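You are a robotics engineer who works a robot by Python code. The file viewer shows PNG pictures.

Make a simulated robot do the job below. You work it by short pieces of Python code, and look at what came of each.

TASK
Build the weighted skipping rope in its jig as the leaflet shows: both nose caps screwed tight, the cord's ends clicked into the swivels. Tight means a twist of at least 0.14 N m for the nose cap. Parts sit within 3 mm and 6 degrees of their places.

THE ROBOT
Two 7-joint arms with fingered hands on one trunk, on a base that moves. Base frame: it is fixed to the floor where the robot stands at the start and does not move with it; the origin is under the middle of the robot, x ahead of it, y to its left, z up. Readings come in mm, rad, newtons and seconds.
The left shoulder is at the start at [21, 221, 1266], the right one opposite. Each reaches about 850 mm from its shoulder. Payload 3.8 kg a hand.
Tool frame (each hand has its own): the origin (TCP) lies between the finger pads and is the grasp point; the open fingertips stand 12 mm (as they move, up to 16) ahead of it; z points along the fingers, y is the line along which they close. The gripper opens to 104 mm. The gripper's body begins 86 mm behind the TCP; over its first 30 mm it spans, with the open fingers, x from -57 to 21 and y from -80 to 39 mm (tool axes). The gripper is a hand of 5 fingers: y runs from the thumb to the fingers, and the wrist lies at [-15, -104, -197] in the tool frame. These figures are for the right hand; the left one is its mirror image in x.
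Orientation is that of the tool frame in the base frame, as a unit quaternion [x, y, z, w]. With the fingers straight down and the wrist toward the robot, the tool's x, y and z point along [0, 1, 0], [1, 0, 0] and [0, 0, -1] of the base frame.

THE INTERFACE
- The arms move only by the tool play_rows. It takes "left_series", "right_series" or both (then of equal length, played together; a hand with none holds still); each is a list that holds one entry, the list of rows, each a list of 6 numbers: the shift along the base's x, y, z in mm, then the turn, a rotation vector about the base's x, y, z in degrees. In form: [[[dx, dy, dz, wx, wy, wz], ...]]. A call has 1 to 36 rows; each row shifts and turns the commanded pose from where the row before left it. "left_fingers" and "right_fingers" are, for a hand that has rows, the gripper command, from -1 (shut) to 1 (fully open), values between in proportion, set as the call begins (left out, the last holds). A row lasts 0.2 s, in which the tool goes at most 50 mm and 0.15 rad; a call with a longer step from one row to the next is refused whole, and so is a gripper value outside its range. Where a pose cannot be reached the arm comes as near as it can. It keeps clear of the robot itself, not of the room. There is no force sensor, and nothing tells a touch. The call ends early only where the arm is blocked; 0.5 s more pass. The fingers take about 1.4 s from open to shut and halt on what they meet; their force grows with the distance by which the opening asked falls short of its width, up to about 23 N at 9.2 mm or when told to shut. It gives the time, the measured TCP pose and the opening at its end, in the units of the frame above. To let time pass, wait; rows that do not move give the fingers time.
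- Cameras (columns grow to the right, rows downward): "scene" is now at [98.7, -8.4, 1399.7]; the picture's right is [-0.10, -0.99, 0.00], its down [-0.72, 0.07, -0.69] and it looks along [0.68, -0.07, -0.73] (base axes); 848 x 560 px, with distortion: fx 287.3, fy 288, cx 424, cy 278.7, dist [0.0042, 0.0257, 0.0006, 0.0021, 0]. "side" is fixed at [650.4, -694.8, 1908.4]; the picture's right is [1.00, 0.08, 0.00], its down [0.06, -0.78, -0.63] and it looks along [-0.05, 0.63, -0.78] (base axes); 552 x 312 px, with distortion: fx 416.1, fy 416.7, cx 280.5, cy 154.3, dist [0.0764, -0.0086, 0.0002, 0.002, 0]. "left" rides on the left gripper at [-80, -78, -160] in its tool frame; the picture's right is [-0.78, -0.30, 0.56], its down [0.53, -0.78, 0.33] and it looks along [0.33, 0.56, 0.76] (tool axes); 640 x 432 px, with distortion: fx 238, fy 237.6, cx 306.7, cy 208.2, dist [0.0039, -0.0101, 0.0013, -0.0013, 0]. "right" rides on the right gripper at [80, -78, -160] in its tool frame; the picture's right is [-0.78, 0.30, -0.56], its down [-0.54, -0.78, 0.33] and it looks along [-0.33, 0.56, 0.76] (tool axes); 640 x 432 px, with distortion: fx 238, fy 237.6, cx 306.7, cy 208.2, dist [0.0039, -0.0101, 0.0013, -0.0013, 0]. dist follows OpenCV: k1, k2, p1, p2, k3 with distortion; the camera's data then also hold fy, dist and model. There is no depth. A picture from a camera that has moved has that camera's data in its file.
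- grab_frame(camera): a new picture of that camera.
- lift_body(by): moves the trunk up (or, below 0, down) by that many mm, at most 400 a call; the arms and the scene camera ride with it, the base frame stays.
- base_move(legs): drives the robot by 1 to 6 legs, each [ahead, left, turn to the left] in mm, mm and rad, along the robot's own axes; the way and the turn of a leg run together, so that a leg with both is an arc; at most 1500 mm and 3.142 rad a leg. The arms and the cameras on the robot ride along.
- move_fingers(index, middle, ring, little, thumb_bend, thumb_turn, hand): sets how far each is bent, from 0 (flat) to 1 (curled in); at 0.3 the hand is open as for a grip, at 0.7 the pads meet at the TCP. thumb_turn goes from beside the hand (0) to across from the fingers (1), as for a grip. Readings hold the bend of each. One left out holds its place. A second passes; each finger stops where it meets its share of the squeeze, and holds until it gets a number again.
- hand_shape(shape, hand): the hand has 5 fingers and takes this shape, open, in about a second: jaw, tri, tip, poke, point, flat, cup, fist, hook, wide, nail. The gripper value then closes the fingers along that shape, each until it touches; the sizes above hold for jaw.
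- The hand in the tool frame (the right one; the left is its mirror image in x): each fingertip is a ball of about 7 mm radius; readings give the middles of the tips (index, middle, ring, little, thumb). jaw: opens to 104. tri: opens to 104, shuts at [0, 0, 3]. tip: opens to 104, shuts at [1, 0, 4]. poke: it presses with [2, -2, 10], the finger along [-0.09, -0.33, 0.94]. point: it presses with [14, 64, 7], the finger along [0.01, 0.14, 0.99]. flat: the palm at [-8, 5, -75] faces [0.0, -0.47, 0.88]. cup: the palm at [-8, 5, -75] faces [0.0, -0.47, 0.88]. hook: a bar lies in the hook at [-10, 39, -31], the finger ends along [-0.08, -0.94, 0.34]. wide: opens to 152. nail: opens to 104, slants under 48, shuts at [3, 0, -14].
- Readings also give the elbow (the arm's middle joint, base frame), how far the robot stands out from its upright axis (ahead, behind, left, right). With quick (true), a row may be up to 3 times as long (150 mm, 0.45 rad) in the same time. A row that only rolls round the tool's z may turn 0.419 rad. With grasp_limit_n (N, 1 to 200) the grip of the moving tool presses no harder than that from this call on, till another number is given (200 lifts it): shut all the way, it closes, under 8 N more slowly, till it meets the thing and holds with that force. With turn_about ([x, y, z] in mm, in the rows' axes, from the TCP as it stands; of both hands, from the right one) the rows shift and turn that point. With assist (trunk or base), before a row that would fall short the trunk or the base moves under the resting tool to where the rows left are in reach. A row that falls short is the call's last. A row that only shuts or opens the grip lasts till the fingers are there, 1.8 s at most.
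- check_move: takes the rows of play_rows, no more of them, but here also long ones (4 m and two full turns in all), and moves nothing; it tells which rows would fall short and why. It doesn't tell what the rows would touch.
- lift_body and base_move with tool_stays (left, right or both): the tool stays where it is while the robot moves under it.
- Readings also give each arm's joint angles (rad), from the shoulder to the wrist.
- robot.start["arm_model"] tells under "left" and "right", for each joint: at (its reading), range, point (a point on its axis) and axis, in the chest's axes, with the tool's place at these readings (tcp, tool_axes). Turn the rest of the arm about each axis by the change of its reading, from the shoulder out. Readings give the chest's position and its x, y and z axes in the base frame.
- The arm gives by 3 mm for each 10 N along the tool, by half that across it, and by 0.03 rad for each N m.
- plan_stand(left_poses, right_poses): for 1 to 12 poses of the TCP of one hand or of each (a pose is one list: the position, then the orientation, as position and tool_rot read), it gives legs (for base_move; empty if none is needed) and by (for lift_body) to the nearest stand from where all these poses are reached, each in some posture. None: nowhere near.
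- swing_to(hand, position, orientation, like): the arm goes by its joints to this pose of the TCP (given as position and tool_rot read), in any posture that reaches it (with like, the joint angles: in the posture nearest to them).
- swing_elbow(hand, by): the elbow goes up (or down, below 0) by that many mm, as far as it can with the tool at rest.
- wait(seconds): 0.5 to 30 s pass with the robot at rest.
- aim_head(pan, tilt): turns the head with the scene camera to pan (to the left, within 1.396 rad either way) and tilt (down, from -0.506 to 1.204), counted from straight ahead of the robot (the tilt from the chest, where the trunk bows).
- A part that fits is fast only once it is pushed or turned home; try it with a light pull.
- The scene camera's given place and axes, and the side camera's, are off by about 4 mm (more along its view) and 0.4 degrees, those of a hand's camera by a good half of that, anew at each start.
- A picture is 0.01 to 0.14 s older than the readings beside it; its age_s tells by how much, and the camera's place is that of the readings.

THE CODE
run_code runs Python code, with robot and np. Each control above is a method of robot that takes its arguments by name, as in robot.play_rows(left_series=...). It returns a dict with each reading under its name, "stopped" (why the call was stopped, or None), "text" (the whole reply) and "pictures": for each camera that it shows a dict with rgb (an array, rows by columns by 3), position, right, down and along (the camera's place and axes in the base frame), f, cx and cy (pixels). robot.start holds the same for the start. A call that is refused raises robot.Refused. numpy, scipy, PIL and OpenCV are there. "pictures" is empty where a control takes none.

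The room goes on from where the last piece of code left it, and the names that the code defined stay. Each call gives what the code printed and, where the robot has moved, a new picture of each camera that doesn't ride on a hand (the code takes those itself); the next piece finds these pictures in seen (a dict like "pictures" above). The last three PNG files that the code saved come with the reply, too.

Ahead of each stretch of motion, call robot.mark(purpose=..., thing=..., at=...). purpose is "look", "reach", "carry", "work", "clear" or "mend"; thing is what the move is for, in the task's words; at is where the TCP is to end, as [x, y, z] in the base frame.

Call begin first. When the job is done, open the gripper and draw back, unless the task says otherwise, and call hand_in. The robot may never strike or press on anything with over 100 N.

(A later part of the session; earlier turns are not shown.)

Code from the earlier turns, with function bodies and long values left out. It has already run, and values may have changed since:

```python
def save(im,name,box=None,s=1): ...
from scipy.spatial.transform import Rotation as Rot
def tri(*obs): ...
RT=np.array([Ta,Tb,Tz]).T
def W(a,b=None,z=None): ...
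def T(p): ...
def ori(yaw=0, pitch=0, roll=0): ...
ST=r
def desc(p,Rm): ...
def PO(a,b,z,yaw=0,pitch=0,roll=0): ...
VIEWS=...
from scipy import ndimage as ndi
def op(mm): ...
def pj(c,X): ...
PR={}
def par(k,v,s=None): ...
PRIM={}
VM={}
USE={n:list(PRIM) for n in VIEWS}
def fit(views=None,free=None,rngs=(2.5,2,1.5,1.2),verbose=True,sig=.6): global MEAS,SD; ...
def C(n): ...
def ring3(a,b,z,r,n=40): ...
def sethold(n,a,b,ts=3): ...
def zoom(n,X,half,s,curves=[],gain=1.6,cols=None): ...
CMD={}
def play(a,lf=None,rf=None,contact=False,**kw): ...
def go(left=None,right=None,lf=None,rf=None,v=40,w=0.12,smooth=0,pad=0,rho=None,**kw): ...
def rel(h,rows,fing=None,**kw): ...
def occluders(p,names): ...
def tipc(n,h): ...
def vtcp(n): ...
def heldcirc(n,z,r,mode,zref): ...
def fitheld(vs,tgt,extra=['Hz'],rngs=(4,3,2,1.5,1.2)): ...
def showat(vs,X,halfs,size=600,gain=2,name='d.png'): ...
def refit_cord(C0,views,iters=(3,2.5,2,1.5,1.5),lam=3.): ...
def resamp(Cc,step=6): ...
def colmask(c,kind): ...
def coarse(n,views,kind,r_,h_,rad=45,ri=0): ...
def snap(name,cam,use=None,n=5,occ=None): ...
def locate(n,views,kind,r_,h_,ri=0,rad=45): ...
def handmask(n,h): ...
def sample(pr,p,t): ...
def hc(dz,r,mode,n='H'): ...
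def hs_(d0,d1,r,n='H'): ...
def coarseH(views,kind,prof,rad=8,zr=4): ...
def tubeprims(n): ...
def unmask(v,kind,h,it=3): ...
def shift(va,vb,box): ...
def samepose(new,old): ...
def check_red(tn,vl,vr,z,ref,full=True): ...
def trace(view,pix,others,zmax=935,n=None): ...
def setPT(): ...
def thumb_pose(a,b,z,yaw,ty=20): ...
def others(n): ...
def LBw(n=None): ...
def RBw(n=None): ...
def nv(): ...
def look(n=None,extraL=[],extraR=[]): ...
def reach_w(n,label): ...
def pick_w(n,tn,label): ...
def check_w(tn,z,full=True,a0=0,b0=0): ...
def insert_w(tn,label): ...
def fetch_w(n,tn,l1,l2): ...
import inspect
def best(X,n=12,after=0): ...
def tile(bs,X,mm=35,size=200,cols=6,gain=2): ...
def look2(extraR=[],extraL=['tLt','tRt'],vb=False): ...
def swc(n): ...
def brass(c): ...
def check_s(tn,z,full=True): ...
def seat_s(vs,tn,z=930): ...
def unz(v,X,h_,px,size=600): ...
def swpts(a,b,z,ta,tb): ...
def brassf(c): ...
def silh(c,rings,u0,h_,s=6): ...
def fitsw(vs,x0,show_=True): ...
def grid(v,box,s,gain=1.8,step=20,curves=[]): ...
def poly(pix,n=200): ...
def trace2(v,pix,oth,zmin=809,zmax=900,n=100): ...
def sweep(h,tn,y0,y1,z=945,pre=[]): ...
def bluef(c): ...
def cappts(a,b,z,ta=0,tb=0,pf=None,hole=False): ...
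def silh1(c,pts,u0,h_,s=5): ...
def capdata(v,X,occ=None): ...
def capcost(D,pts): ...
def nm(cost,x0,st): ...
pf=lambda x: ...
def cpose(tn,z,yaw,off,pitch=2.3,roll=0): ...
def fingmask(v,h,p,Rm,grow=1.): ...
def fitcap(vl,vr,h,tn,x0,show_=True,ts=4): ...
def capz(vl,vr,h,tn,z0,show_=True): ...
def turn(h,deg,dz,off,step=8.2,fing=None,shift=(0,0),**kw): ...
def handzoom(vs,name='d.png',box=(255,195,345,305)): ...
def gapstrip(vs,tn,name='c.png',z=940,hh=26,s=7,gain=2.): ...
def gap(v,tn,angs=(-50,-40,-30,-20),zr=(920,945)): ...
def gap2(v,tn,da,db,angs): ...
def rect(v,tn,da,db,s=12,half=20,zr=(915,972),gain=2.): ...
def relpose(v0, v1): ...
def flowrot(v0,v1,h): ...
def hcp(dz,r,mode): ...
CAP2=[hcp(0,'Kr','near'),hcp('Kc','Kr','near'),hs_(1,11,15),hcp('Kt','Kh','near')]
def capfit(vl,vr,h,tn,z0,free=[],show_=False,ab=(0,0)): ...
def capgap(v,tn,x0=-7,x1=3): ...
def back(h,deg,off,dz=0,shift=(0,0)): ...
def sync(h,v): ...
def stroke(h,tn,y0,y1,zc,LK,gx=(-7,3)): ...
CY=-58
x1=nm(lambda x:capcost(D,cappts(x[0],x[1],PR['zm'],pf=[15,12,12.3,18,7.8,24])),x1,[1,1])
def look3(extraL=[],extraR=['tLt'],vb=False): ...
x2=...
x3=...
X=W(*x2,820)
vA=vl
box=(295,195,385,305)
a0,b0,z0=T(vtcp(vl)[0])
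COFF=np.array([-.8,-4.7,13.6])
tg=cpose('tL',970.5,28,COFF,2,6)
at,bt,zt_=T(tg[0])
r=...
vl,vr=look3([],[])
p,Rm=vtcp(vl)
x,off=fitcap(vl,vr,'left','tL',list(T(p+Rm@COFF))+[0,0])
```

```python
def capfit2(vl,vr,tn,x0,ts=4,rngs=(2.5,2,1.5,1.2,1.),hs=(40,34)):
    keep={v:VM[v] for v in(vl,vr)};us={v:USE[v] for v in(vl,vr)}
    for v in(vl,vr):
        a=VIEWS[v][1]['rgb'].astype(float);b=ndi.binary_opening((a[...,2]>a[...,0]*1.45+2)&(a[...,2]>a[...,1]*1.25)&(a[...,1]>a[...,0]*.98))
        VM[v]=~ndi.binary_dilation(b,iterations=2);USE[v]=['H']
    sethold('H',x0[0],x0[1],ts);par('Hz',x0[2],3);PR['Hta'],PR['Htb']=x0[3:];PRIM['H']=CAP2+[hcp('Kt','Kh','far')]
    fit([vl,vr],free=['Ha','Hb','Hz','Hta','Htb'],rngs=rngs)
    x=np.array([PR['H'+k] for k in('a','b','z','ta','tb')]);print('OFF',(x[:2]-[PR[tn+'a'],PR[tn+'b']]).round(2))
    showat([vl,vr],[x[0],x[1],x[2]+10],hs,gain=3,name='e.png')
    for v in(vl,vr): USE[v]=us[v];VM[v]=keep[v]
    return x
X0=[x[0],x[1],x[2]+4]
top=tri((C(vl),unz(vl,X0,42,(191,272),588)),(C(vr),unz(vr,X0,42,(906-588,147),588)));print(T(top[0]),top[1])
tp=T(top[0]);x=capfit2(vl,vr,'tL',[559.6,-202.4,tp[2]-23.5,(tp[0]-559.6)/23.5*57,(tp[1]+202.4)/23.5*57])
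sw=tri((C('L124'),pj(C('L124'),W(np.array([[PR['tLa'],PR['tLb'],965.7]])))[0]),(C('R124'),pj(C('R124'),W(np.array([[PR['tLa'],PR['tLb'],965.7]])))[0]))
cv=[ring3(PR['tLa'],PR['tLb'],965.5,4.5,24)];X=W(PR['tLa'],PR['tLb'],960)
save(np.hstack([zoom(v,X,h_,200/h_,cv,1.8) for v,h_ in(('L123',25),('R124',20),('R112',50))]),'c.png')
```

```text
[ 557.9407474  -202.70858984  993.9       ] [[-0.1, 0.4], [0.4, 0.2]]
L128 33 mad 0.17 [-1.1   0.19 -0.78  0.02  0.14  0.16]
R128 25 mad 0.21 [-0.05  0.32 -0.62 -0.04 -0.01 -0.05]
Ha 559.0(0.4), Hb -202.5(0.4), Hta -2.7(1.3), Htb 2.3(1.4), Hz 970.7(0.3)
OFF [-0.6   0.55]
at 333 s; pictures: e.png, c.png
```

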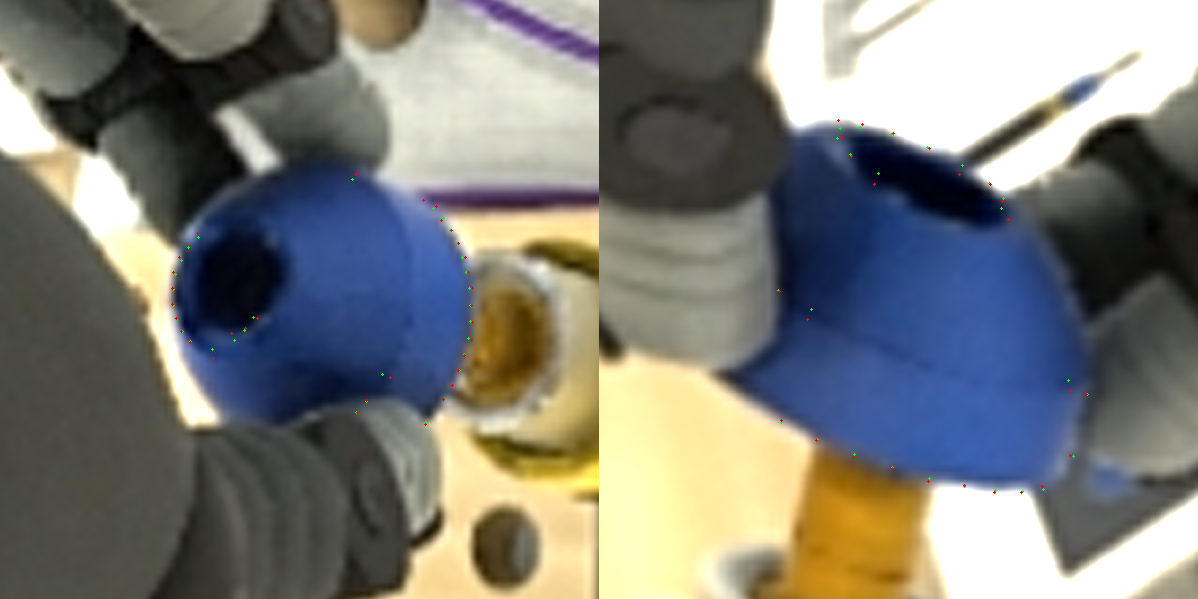

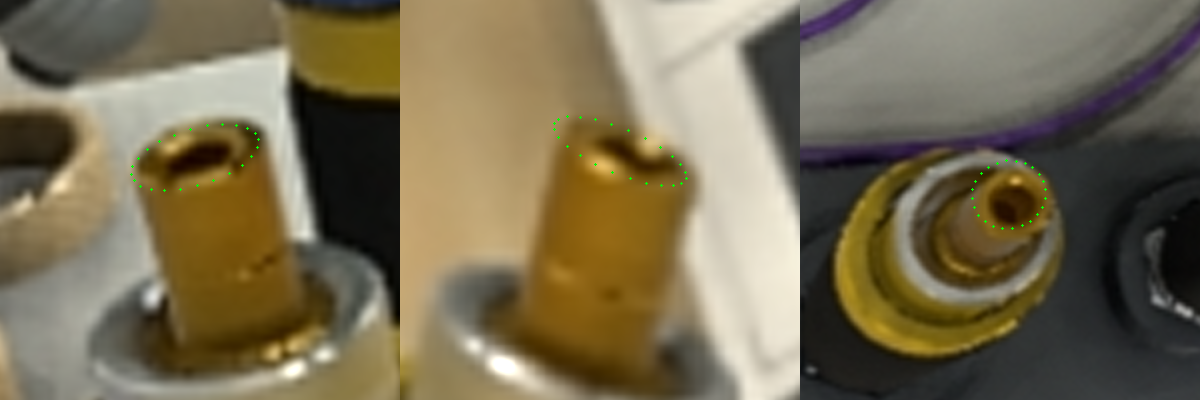

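```python
sync('left',vl);pv,Rv=vtcp(vl);Xb=np.array([559.0,-202.5,970.6]);Xt=np.array([PR['tLa'],PR['tLb'],966])
Rr=RT@Rot.from_rotvec(np.radians([0,2.3,0])).as_matrix()@RT.T;dp=T(W(Xt)+Rr@(pv-W(Xb))-pv);print(dp)
r=rel('left',[[dp[0],dp[1],dp[2],0,2.3,0],[0,0,-6],[0,0,-4],[0,0,-3],[0,0,-2.5]],contact=True)
vl,vr=look3([],[]);p,Rm=vtcp(vl);print(desc(p,Rm),r['left_fingertips'])
off=Rv.T@(W(Xb)-pv);X=T(p+Rm@off);print(X)
cv=[W(q) for i,q in enumerate(cappts(*X,hole=True)) if i in(0,1,4)]+[ring3(PR['tLa'],PR['tLb'],931,15.6,30)]
save(np.hstack([zoom(v,W(X+[0,0,4]),42,7,cv,2.2) for v in(vl,vr)]),'c.png')
```

```text
[ 1.11239124 -0.55150594 -4.78409416]
left 152 cam-tcp [ 566.2 -202.8  964.5   27.8   -0.1    6.9] read [ 566.1 -200.7  964.5   27.9   -0.1    6.8] open 18.2 q [1.449, 0.267, -1.738, 1.923, 0.871, -1.88, 2.093] elbow [ 486.   66. 1213.]
   err [ 1.8 -2.7  0.4] [-0.2 -0.1 -0.2]
[ 564.9 -202.1  965.7   27.9   -0.1    7.1] [[-8.8, 11.2, 4.5], [9.3, 14.4, 3.8], [24.1, -4.9, -65.9], [37.1, -4.8, -69.7], [1.3, -25.5, 2.6]]
[ 559.88881299 -205.05634224  952.12418981]
at 335 s; pictures: scene, side, c.png
```

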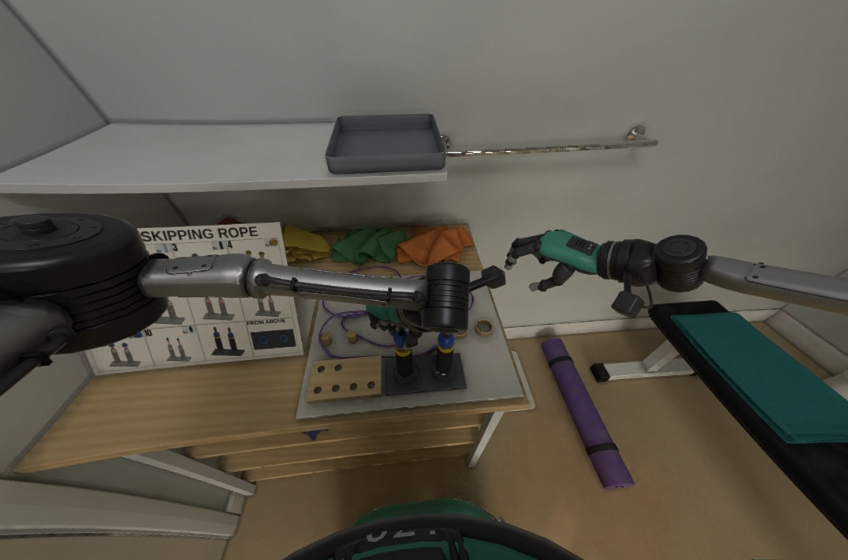

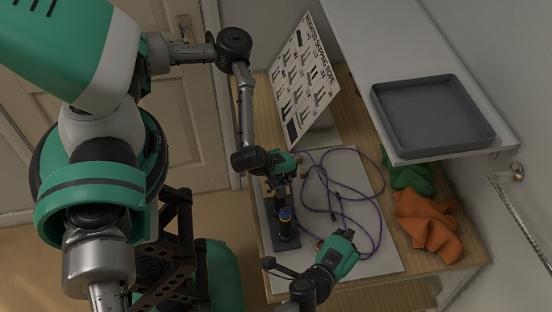

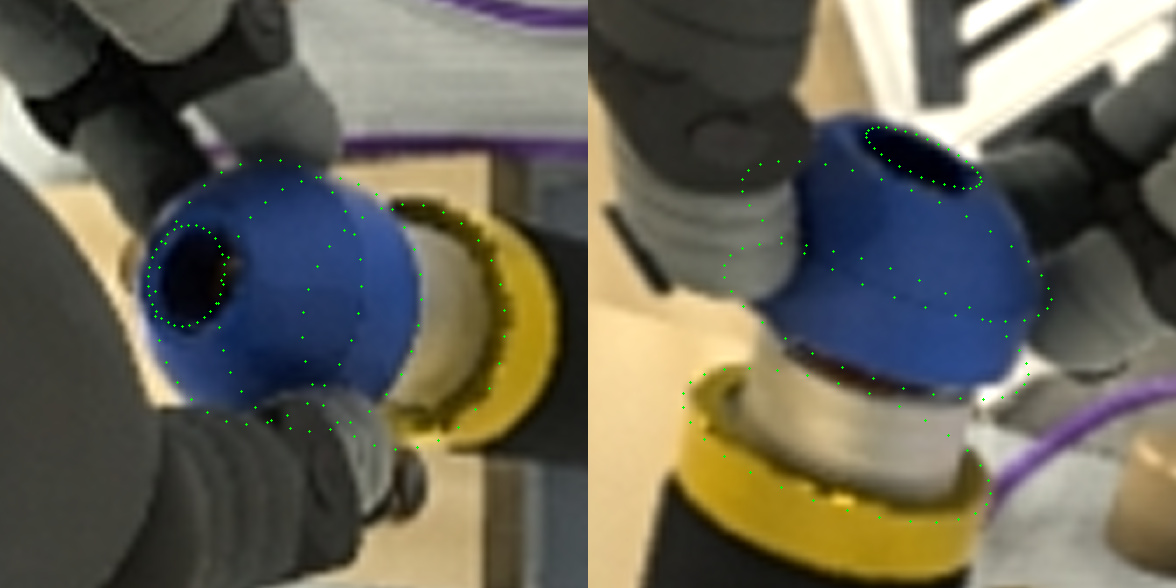

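```python
r=rel('left',[[.2,1.3,-.5],[0,0,-2.5],[0,0,-2]],contact=True)
vl,vr=look3([],[]);p,Rm=vtcp(vl);print(desc(p,Rm),r['left_fingertips'])
X=T(p+Rm@off);print(X)
cv=[W(q) for i,q in enumerate(cappts(*X,hole=True)) if i in(0,1,4)]+[ring3(PR['tLa'],PR['tLb'],931,15.6,30)]
save(np.hstack([zoom(v,W(X+[0,0,4]),42,7,cv,2.6) for v in(vl,vr)]),'c.png')
```

```text
left 153 cam-tcp [ 564.4 -200.9  959.    28.    -0.     6.9] read [ 564.8 -198.6  960.1   27.9    0.     6.9] open 18.6 q [1.524, 0.253, -1.817, 1.922, 0.932, -1.815, 2.142] elbow [ 491.   65. 1234.]
   err [-0.2 -2.1 -0.1] [-0.2 -0.1  0. ]
[ 564.3 -200.1  960.    28.    -0.     7. ] [[-8.8, 11.2, 4.5], [9.3, 14.4, 3.8], [24.1, -4.9, -65.9], [37.1, -4.8, -69.7], [1.3, -25.5, 2.6]]
[ 559.29244187 -203.11520704  946.39608362]
at 336 s; pictures: scene, side, c.png
```

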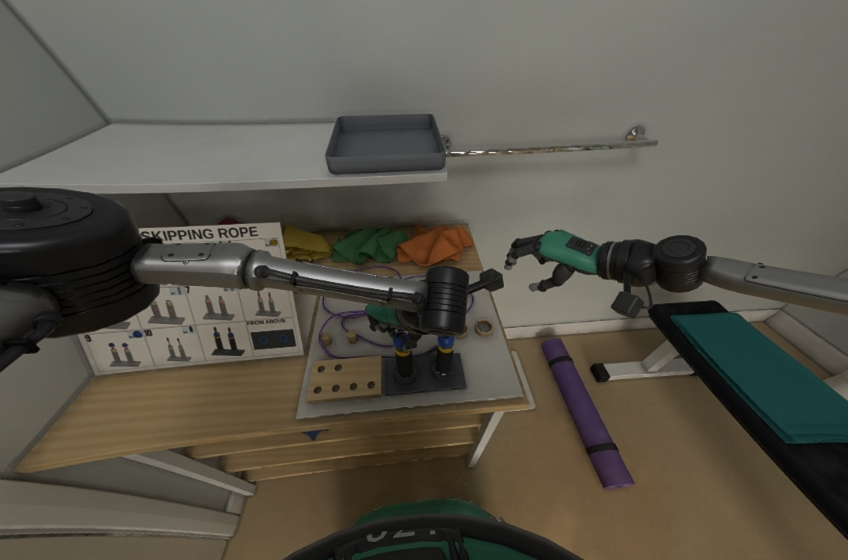

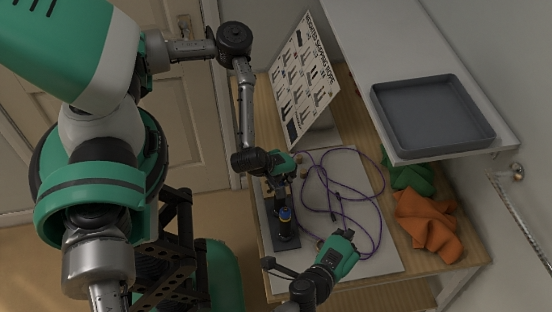

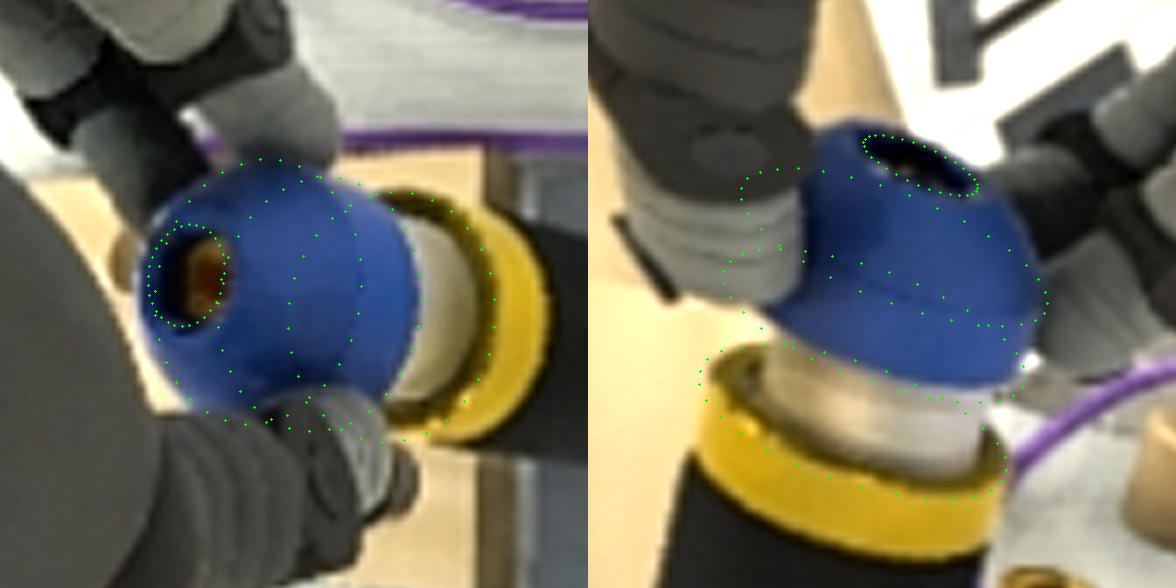

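```python
r=rel('left',[[.3,0,-3],[0,0,-3],[0,0,-2.5],[0,0,-2]],contact=True)
vl,vr=look3([],[]);p,Rm=vtcp(vl);print(desc(p,Rm),r['left_fingertips'])
X=T(p+Rm@off);print(X)
cv=[W(q) for i,q in enumerate(cappts(*X,hole=True)) if i in(0,1,4)]+[ring3(PR['tLa'],PR['tLb'],931,15.6,30)]
save(np.hstack([zoom(v,W(X+[0,0,4]),42,7,cv,2.6) for v in(vl,vr)]),'c.png')
capgap(vr,'tL',-3,7);save(np.hstack([rect(v,'tL',0,0,10,22,(905,972)) for v in['R124',vr]]+[rect('R124','tR',0,0,10,22,(905,972))]),'d.png');capgap('R124','tR',-5,5)
```

```text
left 154 cam-tcp [ 567.7 -199.5  951.8   27.8    0.1    6.8] read [ 565.3 -198.6  952.4   27.9   -0.     6.7] open 17.3 q [1.508, 0.25, -1.827, 1.909, 0.913, -1.803, 2.143] elbow [ 487.   64. 1229.]
   err [ 2.7 -0.7  3.2] [-0.2 -0.3 -0.2]
[ 566.  -199.   952.2   28.    -0.2    7. ] [[-7.1, 12.1, 3.3], [8.7, 12.7, 4.4], [24.1, -4.9, -65.9], [37.1, -4.8, -69.7], [0.0, -24.5, 4.2]]
[ 560.98739464 -202.02574198  938.64205065]
R131 ring bottom 921.45 cap bottom 938.60 diff 17.15
R124 ring bottom 919.85 cap bottom 934.65 diff 14.80
at 337 s; pictures: scene, side, c.png, d.png
```

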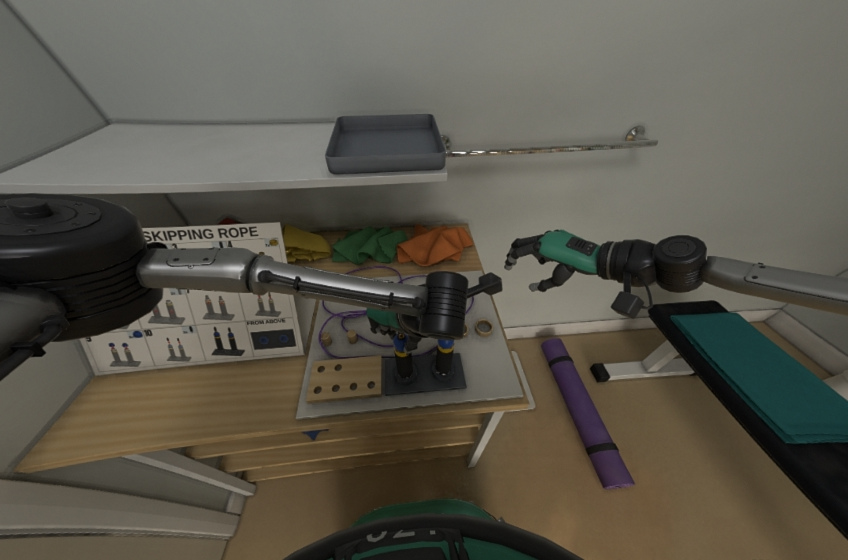

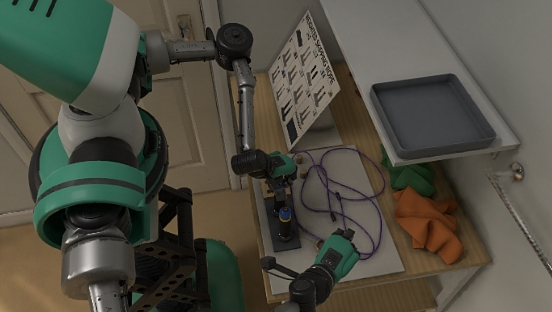

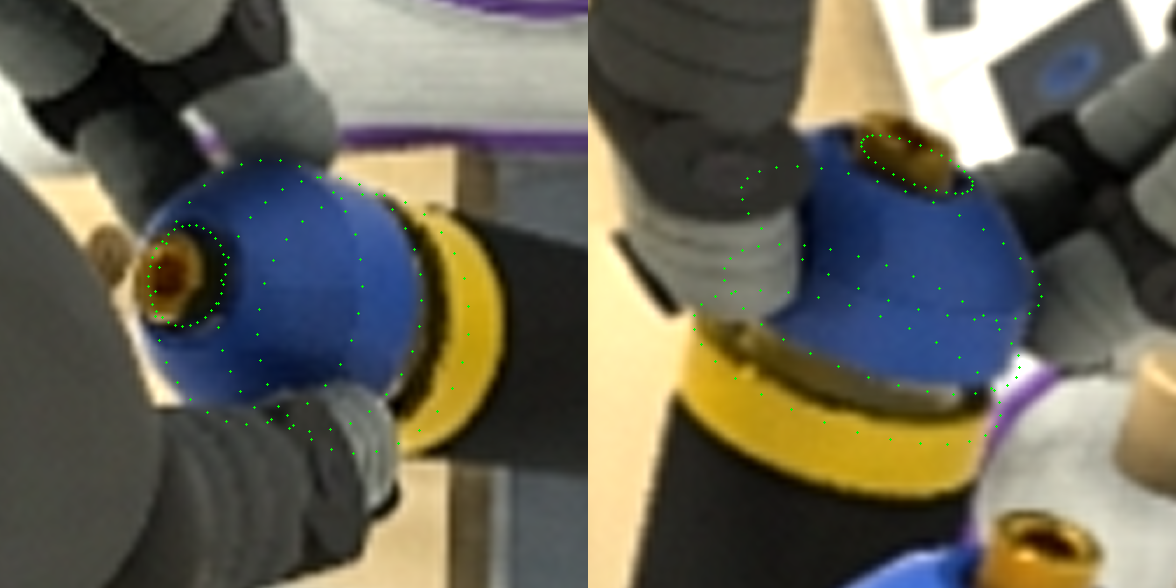

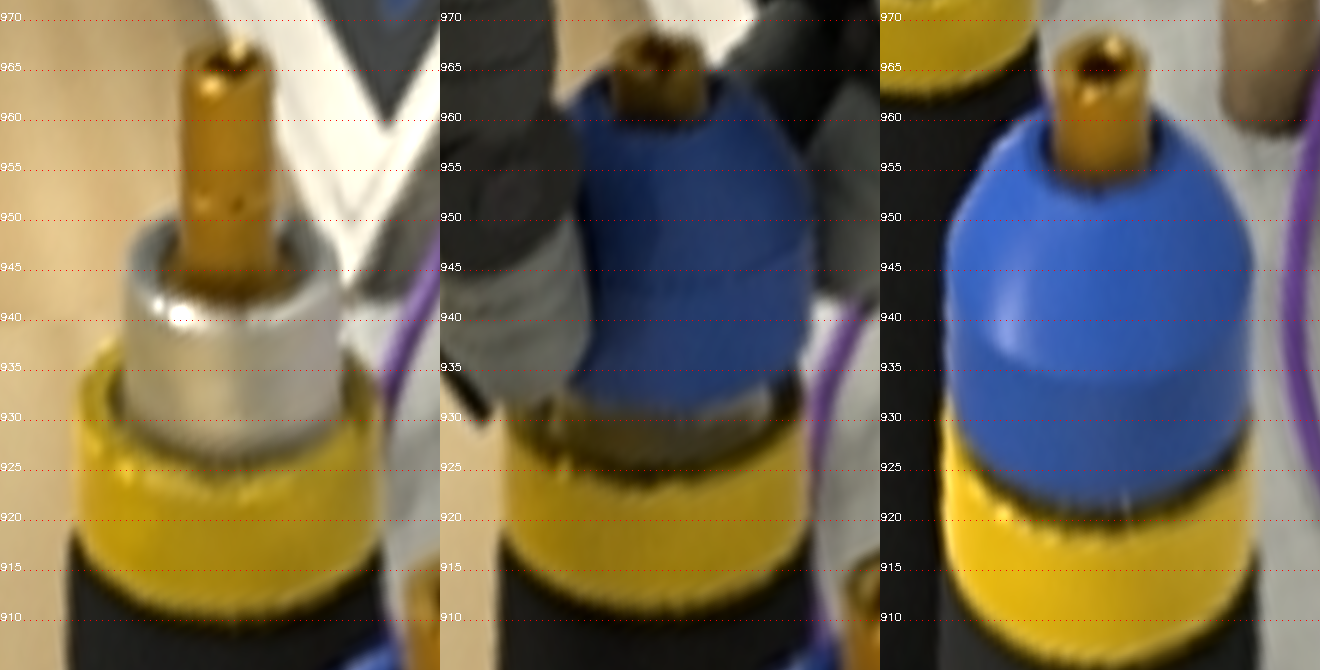

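```python
robot.mark(purpose='work',thing='screw the left nose cap on',at=W(PR['tLa'],PR['tLb'],947).tolist())
r=turn('left',-188,-.6,off,shift=(-.6,-.5),grasp_limit_n=14)
vl,vr=look3([],[]);p,Rm=vtcp(vl);print(desc(p,Rm),r['left_fingertips'],T(p+Rm@off))
capgap(vr,'tL',-3,7);save(np.hstack([rect(v,'tL',0,0,10,22,(905,972)) for v in['R131',vr]]),'d.png');handzoom(['L131',vl],'c.png',(295,195,385,305))
```

```text
left 155 cam-tcp [ 554.6 -205.6  949.7 -160.2   -0.2    7. ] read [ 554.2 -205.2  951.9 -160.1   -0.2    7.1] open 18.7 q [1.546, 0.401, -1.819, 1.491, 2.21, -1.326, -1.915] elbow [ 481.  108. 1239.]
   err [ 0.6 -1.   1.7] [ 0.1 -0.1 -0.1]
[ 554.  -207.   951.6 -159.6    0.3    7.3] [[-9.8, 12.0, 3.9], [8.7, 12.7, 4.4], [24.1, -4.9, -65.9], [37.1, -4.8, -69.7], [1.5, -23.9, 3.4]] [ 559.30553817 -204.72884789  937.98901736]
R132 ring bottom 919.25 cap bottom 936.30 diff 17.05
at 342 s; pictures: scene, side, d.png, c.png
```

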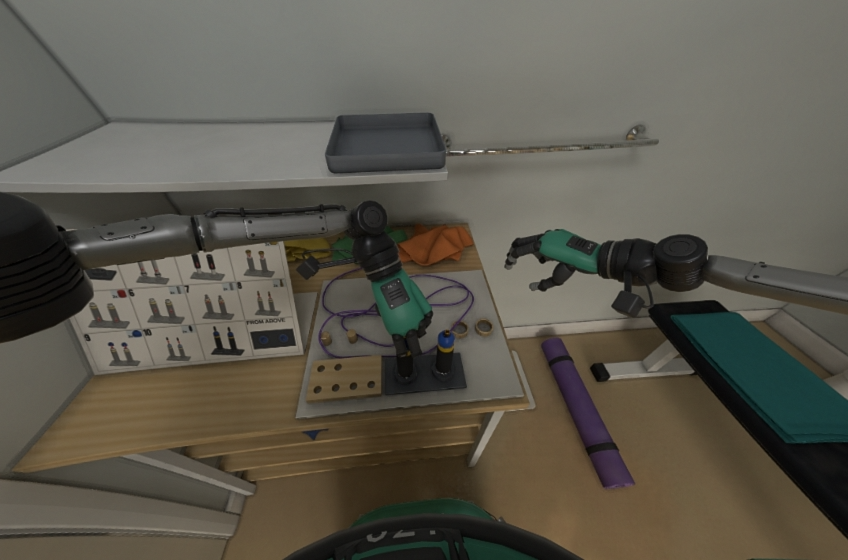

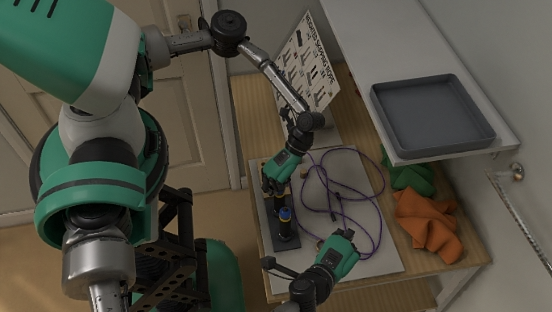

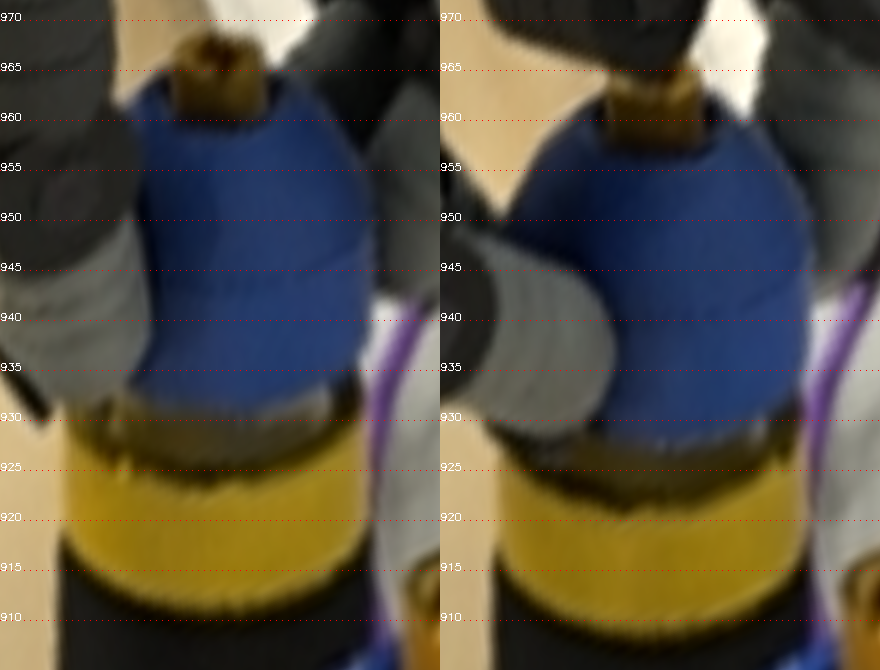

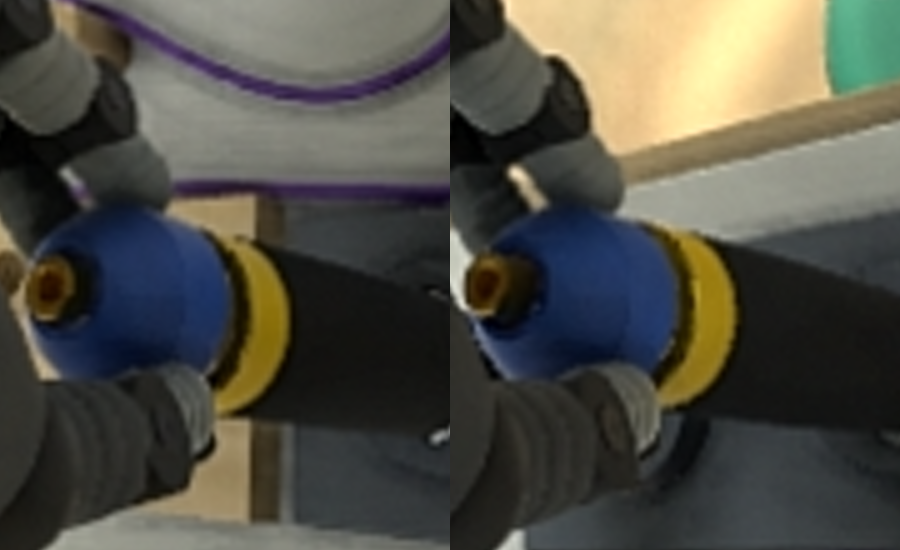

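```python
def wind(h,tn,y0,zc,v):
    sync(h,v);p,Rm=vtcp(v);c=desc(p,Rm);N=int(np.ceil(abs(y0-c[3])/8.3))+1;w_=np.ones(N);w_[0]=w_[-1]=.5;u=np.r_[0,np.cumsum(w_)]/w_.sum()
    cc=desc(*CMD[h]);P=[];Rs=[]
    for t in u:
        k=min(1,t*4);yw=cc[3]+(y0-cc[3])*t;Rs.append(ori(yw,cc[4]*(1-k),cc[5]*(1-k)))
        ta=np.array([PR[tn+'a']+np.cos(np.radians(yw)),PR[tn+'b']+np.sin(np.radians(yw)),zc+9.3]);P.append(W(c[:3]*(1-k)+ta*k))
    rows=[[0]*6]*2+[np.r_[P[i+1]-P[i],np.degrees(Rot.from_matrix(Rs[i+1]@Rs[i].T).as_rotvec())].round(4).tolist() for i in range(N)]
    for x in rows[2:]:
        assert np.linalg.norm(x[3:])<8.59,x
    t=robot.check_move(**{h+'_series':[rows]})['text']
    if 'every row is in reach' not in t: raise Exception(t)
    return play({h:rows},**{h[0]+'f':op(45)},contact=True)
def regrip(zc,lim,y0=50):
    r=wind('left','tL',y0,zc,look3([],[])[0])
    vO=look3([],[]);sync('left',vO[0]);p,Rm=vtcp(vO[0]);print('OPEN',desc(p,Rm));capgap(vO[1],'tL',0,9)
    e=Rm.T@(W(PR['tLa'],PR['tLb'],zc)-p);print(e.round(1));d=T(Rm@np.array([e[0],e[1]+1,0]))*.8
    r=rel('left',[[d[0],d[1],np.clip(9.3-e[2],-3,2)]]+[[0,0,0]]*3,-1,contact=True,grasp_limit_n=lim);print('GRIP',r['left_fingertips'])
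    assert 16<r['left_opening']<30
    return vO
def twist(deg):
    vs=look3([],[]);c=desc(*vtcp(vs[0]));y1=desc(*CMD['left'])[3]+deg
    r=turn('left',deg,deg/360*1.6,[0,0,0],shift=np.clip([PR['tLa']+np.cos(np.radians(y1))-c[0],PR['tLb']+np.sin(np.radians(y1))-c[1]],-abs(deg)/25,abs(deg)/25))
    vH=look3([],[]);print('END',desc(*vtcp(vH[0])),r['left_fingertips']);capgap(vH[1],'tL',0,9);return vH
src=inspect.getsource(wind).replace('/8.3','/8.1');exec(src)
vO=regrip(937.6,15);vH=twist(-212)
save(np.hstack([rect(v,'tL',0,0,10,22,(905,972)) for v in['R132',vO[1],vH[1]]]),'d.png');handzoom([vO[0],vH[0]],'c.png',(295,195,385,305))
```

```text
left 156 cam-tcp [ 561.6 -201.4  944.8   50.1    0.2    0. ] read [ 560.2 -200.2  945.5   50.1    0.2    0. ] open 45.3 q [1.452, 0.202, -1.798, 1.841, 0.988, -1.909, 2.531] elbow [ 487.   50. 1216.]
   err [ 1.4  0.9 -2.2] [ 0.2 -0.1  0.1]
OPEN [ 559.9 -201.1  945.8   50.3    0.1    0.2]
R134 ring bottom 920.90 cap bottom 937.70 diff 16.80
[-1.  -1.8  8.2]
left 157 cam-tcp [ 561.7 -200.7  944.1   50.     0.4    0.1] read [ 559.7 -201.   945.8   49.9    0.4   -0. ] open 23.7 q [1.452, 0.201, -1.796, 1.84, 0.988, -1.911, 2.527] elbow [ 487.   50. 1216.]
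   err [ 1.5  1.3 -2.8] [ 0.4 -0.2  0.1]
GRIP [[-8.7, 15.9, 4.3], [8.1, 16.0, 3.9], [24.6, -7.2, -55.8], [36.3, -8.2, -61.8], [0.1, -23.9, 2.5]]
left 158 cam-tcp [ 560.8 -204.4  944.1 -161.7   -0.1   -0.1] read [ 559.6 -203.4  946.  -161.7   -0.1   -0.2] open 21.6 q [1.518, 0.295, -1.81, 1.353, 2.178, -1.456, -1.874] elbow [ 485.   76. 1234.]
   err [ 2.1  0.7 -1.8] [ 0.1 -0.1  0.3]
END [ 559.  -205.3  945.7 -161.7    0.3   -0. ] [[-8.7, 15.9, 4.3], [9.1, 15.9, 3.6], [25.5, -4.0, -66.2], [36.5, -5.0, -71.6], [-0.5, -22.1, 3.0]]
R136 ring bottom 921.55 cap bottom 937.85 diff 16.30
at 358 s; pictures: scene, side, d.png, c.png
```

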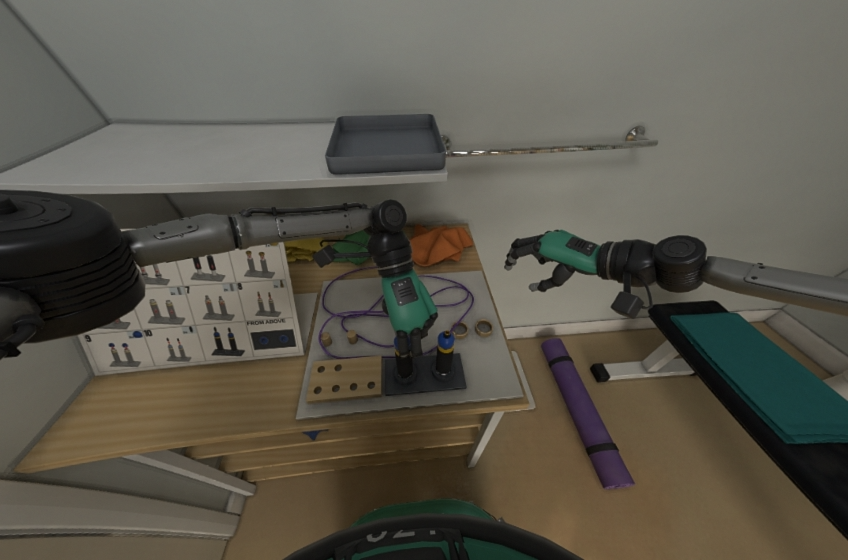

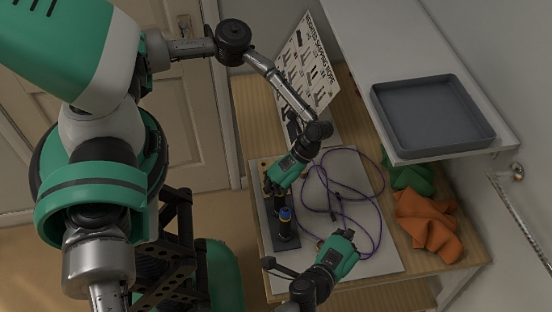

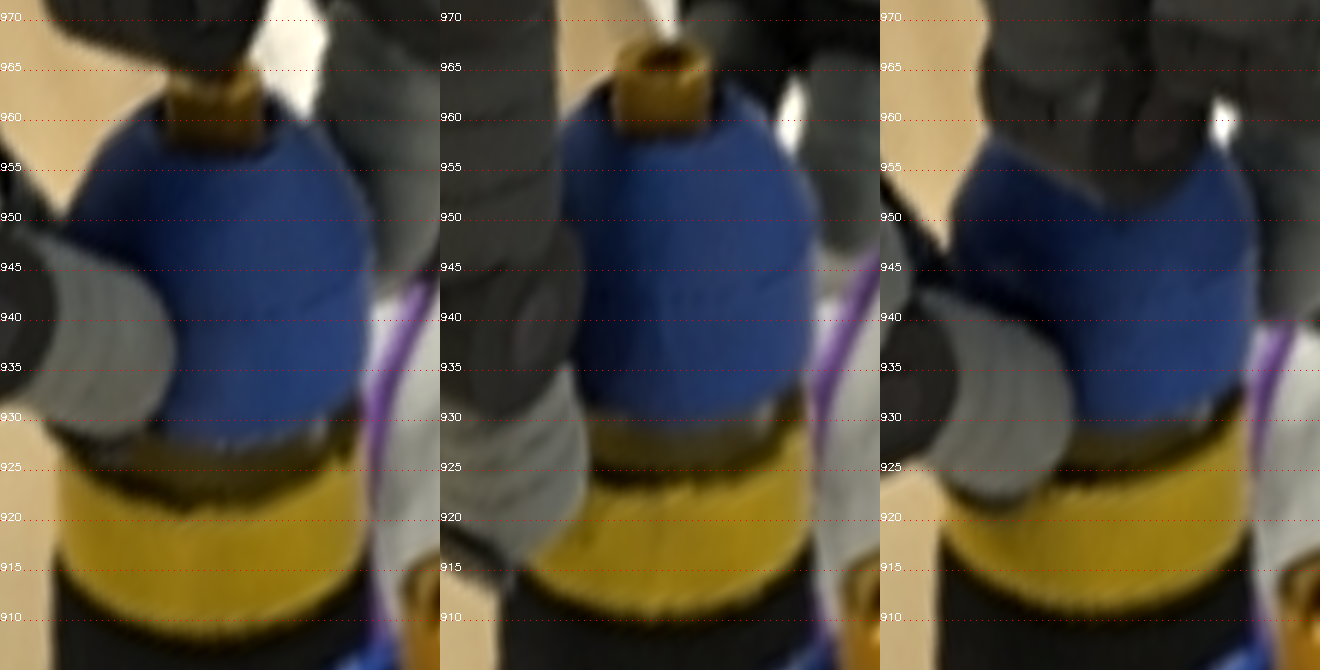

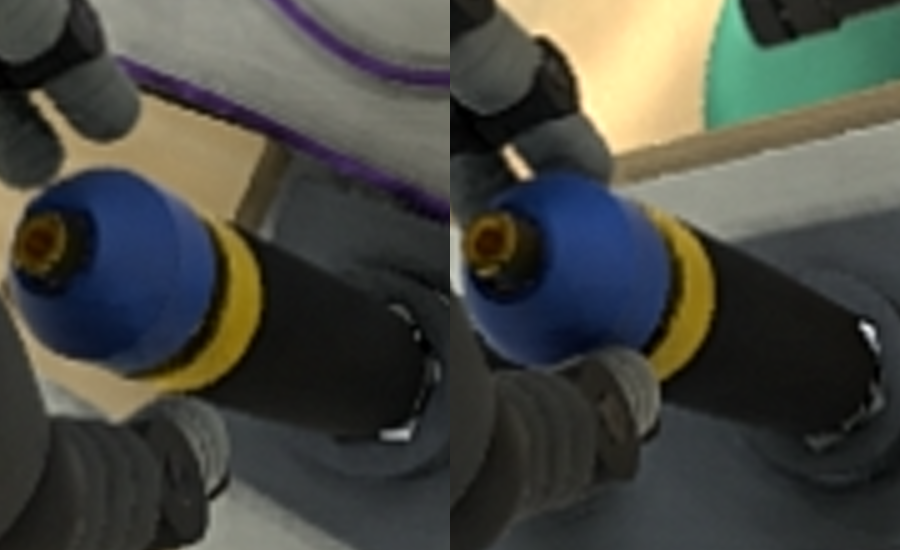

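```python
vO=regrip(936.7,15);vH=twist(-212)
save(np.hstack([rect(v,'tL',0,0,10,22,(905,972)) for v in['R134',vO[1],vH[1]]]),'d.png');handzoom([vO[0],vH[0]],'c.png',(295,195,385,305))
```

```text
left 159 cam-tcp [ 563.  -201.8  946.1   49.9    0.2   -0.1] read [ 561.9 -201.5  946.    50.     0.2    0. ] open 44.5 q [1.45, 0.201, -1.792, 1.841, 0.984, -1.913, 2.525] elbow [ 491.   50. 1213.]
   err [2.8 0.5 0.1] [ 0.2 -0.2 -0.1]
OPEN [ 561.4 -201.   945.9   50.     0.1    0.2]
R138 ring bottom 921.10 cap bottom 937.40 diff 16.30
[ 0.  -2.7  9.2]
left 160 cam-tcp [ 561.8 -203.6  945.9   49.9    0.1    0. ] read [ 560.4 -200.8  945.6   49.9    0.    -0.1] open 23.9 q [1.449, 0.202, -1.791, 1.841, 0.986, -1.911, 2.525] elbow [ 491.   50. 1213.]
   err [ 1.3 -1.6 -0.1] [ 0.1 -0.  -0.1]
GRIP [[-8.6, 18.5, 3.7], [9.6, 16.4, 4.5], [25.3, -6.6, -56.0], [36.0, -8.2, -62.3], [-0.4, -22.0, 2.8]]
left 161 cam-tcp [ 561.6 -203.5  944.9 -161.8    0.1    0.1] read [ 560.1 -202.   945.6 -161.9    0.2    0.1] open 20.5 q [1.511, 0.304, -1.799, 1.354, 2.173, -1.463, -1.881] elbow [ 486.   80. 1233.]
   err [ 2.  -1.1 -0.1] [-0.2  0.1  0.2]
END [ 559.6 -203.7  946.4 -161.6    0.6    0.1] [[-8.7, 16.7, 4.6], [9.3, 14.1, 3.6], [25.9, -5.1, -66.3], [36.6, -5.2, -70.4], [0.6, -20.8, 3.2]]
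R140 ring bottom 922.50 cap bottom 937.80 diff 15.30
at 372 s; pictures: scene, side, d.png, c.png
```

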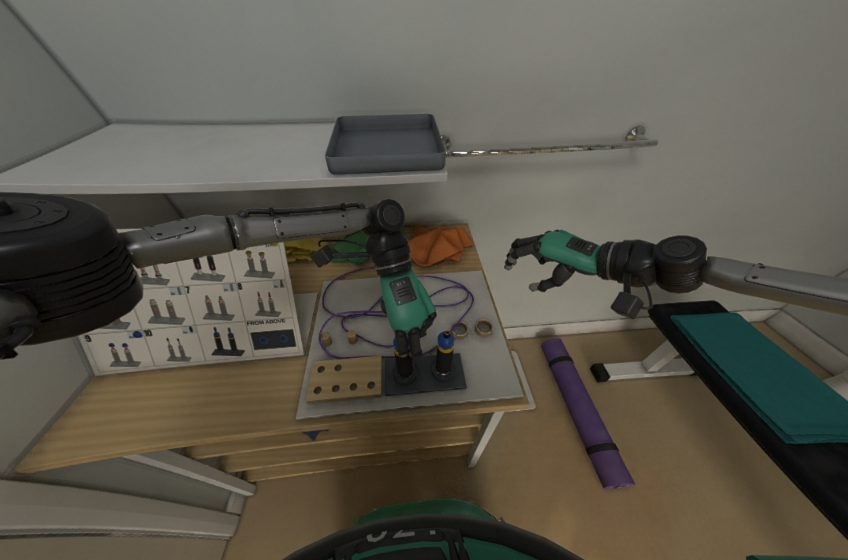

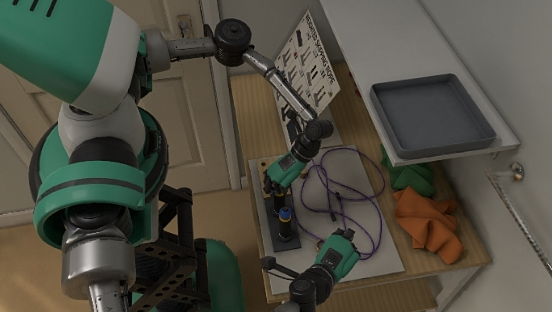

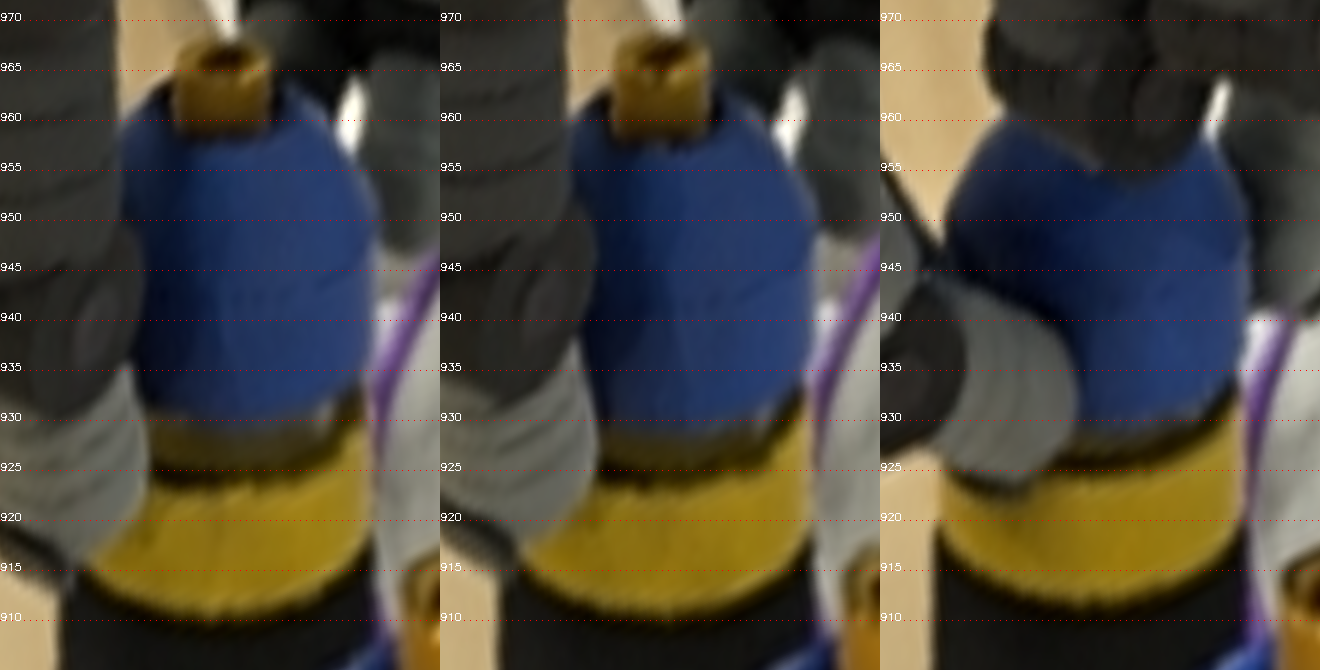

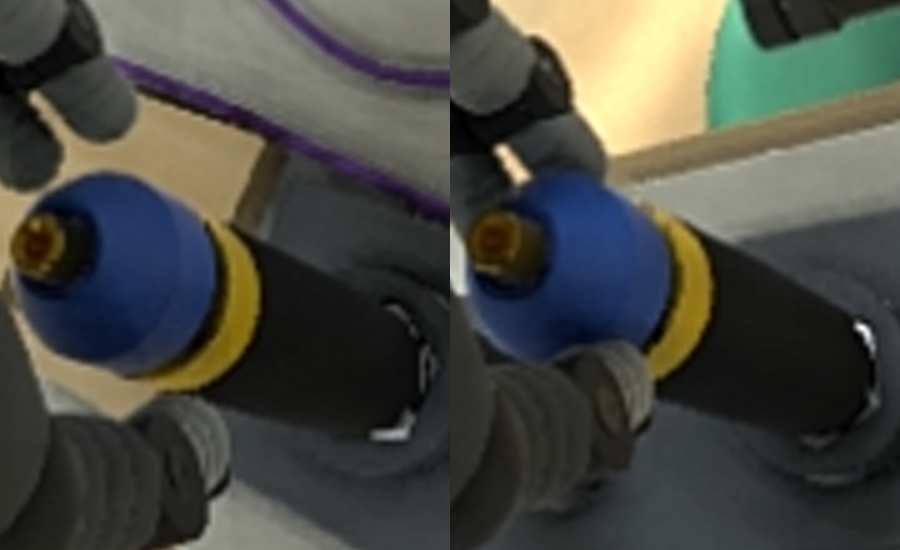

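```python
vO=regrip(935.7,15);vH=twist(-140)
t=ST['left_fingertips'][4]
if abs(t[0])<2.5 and ST['left_opening']>17: vH=twist(-72)
save(np.hstack([rect(v,'tL',0,0,10,22,(905,972)) for v in['R138',vO[1],vH[1]]]),'d.png');handzoom([vO[0],vH[0]],'c.png',(295,195,385,305))
```

```text
left 162 cam-tcp [ 561.4 -200.9  944.4   50.2    0.    -0.2] read [ 559.6 -200.4  943.7   50.2    0.    -0.2] open 44.1 q [1.442, 0.209, -1.787, 1.847, 0.976, -1.916, 2.527] elbow [ 489.   49. 1210.]
   err [ 1.2  1.5 -0.6] [-0.1 -0.2  0.2]
OPEN [ 559.8 -200.7  945.1   50.4   -0.1   -0. ]
R142 ring bottom 920.85 cap bottom 936.40 diff 15.55
[-1.4 -1.9  9.4]
left 163 cam-tcp [ 561.1 -203.3  943.9   50.1    0.    -0.2] read [ 561.  -201.9  944.8   50.2    0.    -0.2] open 22.7 q [1.44, 0.202, -1.785, 1.84, 0.976, -1.916, 2.527] elbow [ 486.   48. 1214.]
   err [ 0.9 -1.4 -1.1] [-0.  -0.1  0.1]
GRIP [[-8.7, 16.9, 3.4], [8.7, 15.1, 4.5], [24.7, -6.6, -57.2], [37.0, -8.3, -63.6], [0.0, -21.5, 2.9]]
left 164 cam-tcp [ 559.7 -204.5  943.4  -90.    -0.1    0.3] read [ 560.1 -203.1  944.4  -89.9   -0.1    0.1] open 19.5 q [1.723, 0.637, -2.068, 1.892, 1.892, -0.545, -0.585] elbow [ 451.  173. 1284.]
   err [-0.2 -1.6 -1. ] [ 0.  -0.3  0.1]
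END [ 560.1 -205.   943.9  -90.    -0.     0.3] [[-10.5, 15.4, 4.1], [8.7, 15.1, 4.5], [25.0, -3.9, -65.1], [36.6, -6.2, -70.0], [-0.2, -20.8, 2.8]]
R144 ring bottom 921.35 cap bottom 934.75 diff 13.40
left 165 cam-tcp [ 560.6 -201.7  944.7 -161.9   -0.1    0.1] read [ 558.2 -202.6  943.1 -162.1    0.     0.2] open 20.3 q [1.529, 0.298, -1.829, 1.36, 2.194, -1.443, -1.89] elbow [ 486.   79. 1236.]
   err [ 2.1 -0.4  0.6] [-0.1 -0.1  0.1]
END [ 558.9 -203.1  945.6 -162.     0.4    0.3] [[-10.5, 15.4, 4.1], [9.5, 15.5, 4.0], [25.0, -3.9, -65.1], [36.6, -6.2, -70.0], [-0.9, -21.5, 2.4]]
R146 ring bottom 922.30 cap bottom 936.75 diff 14.45
at 389 s; pictures: scene, side, d.png, c.png
```

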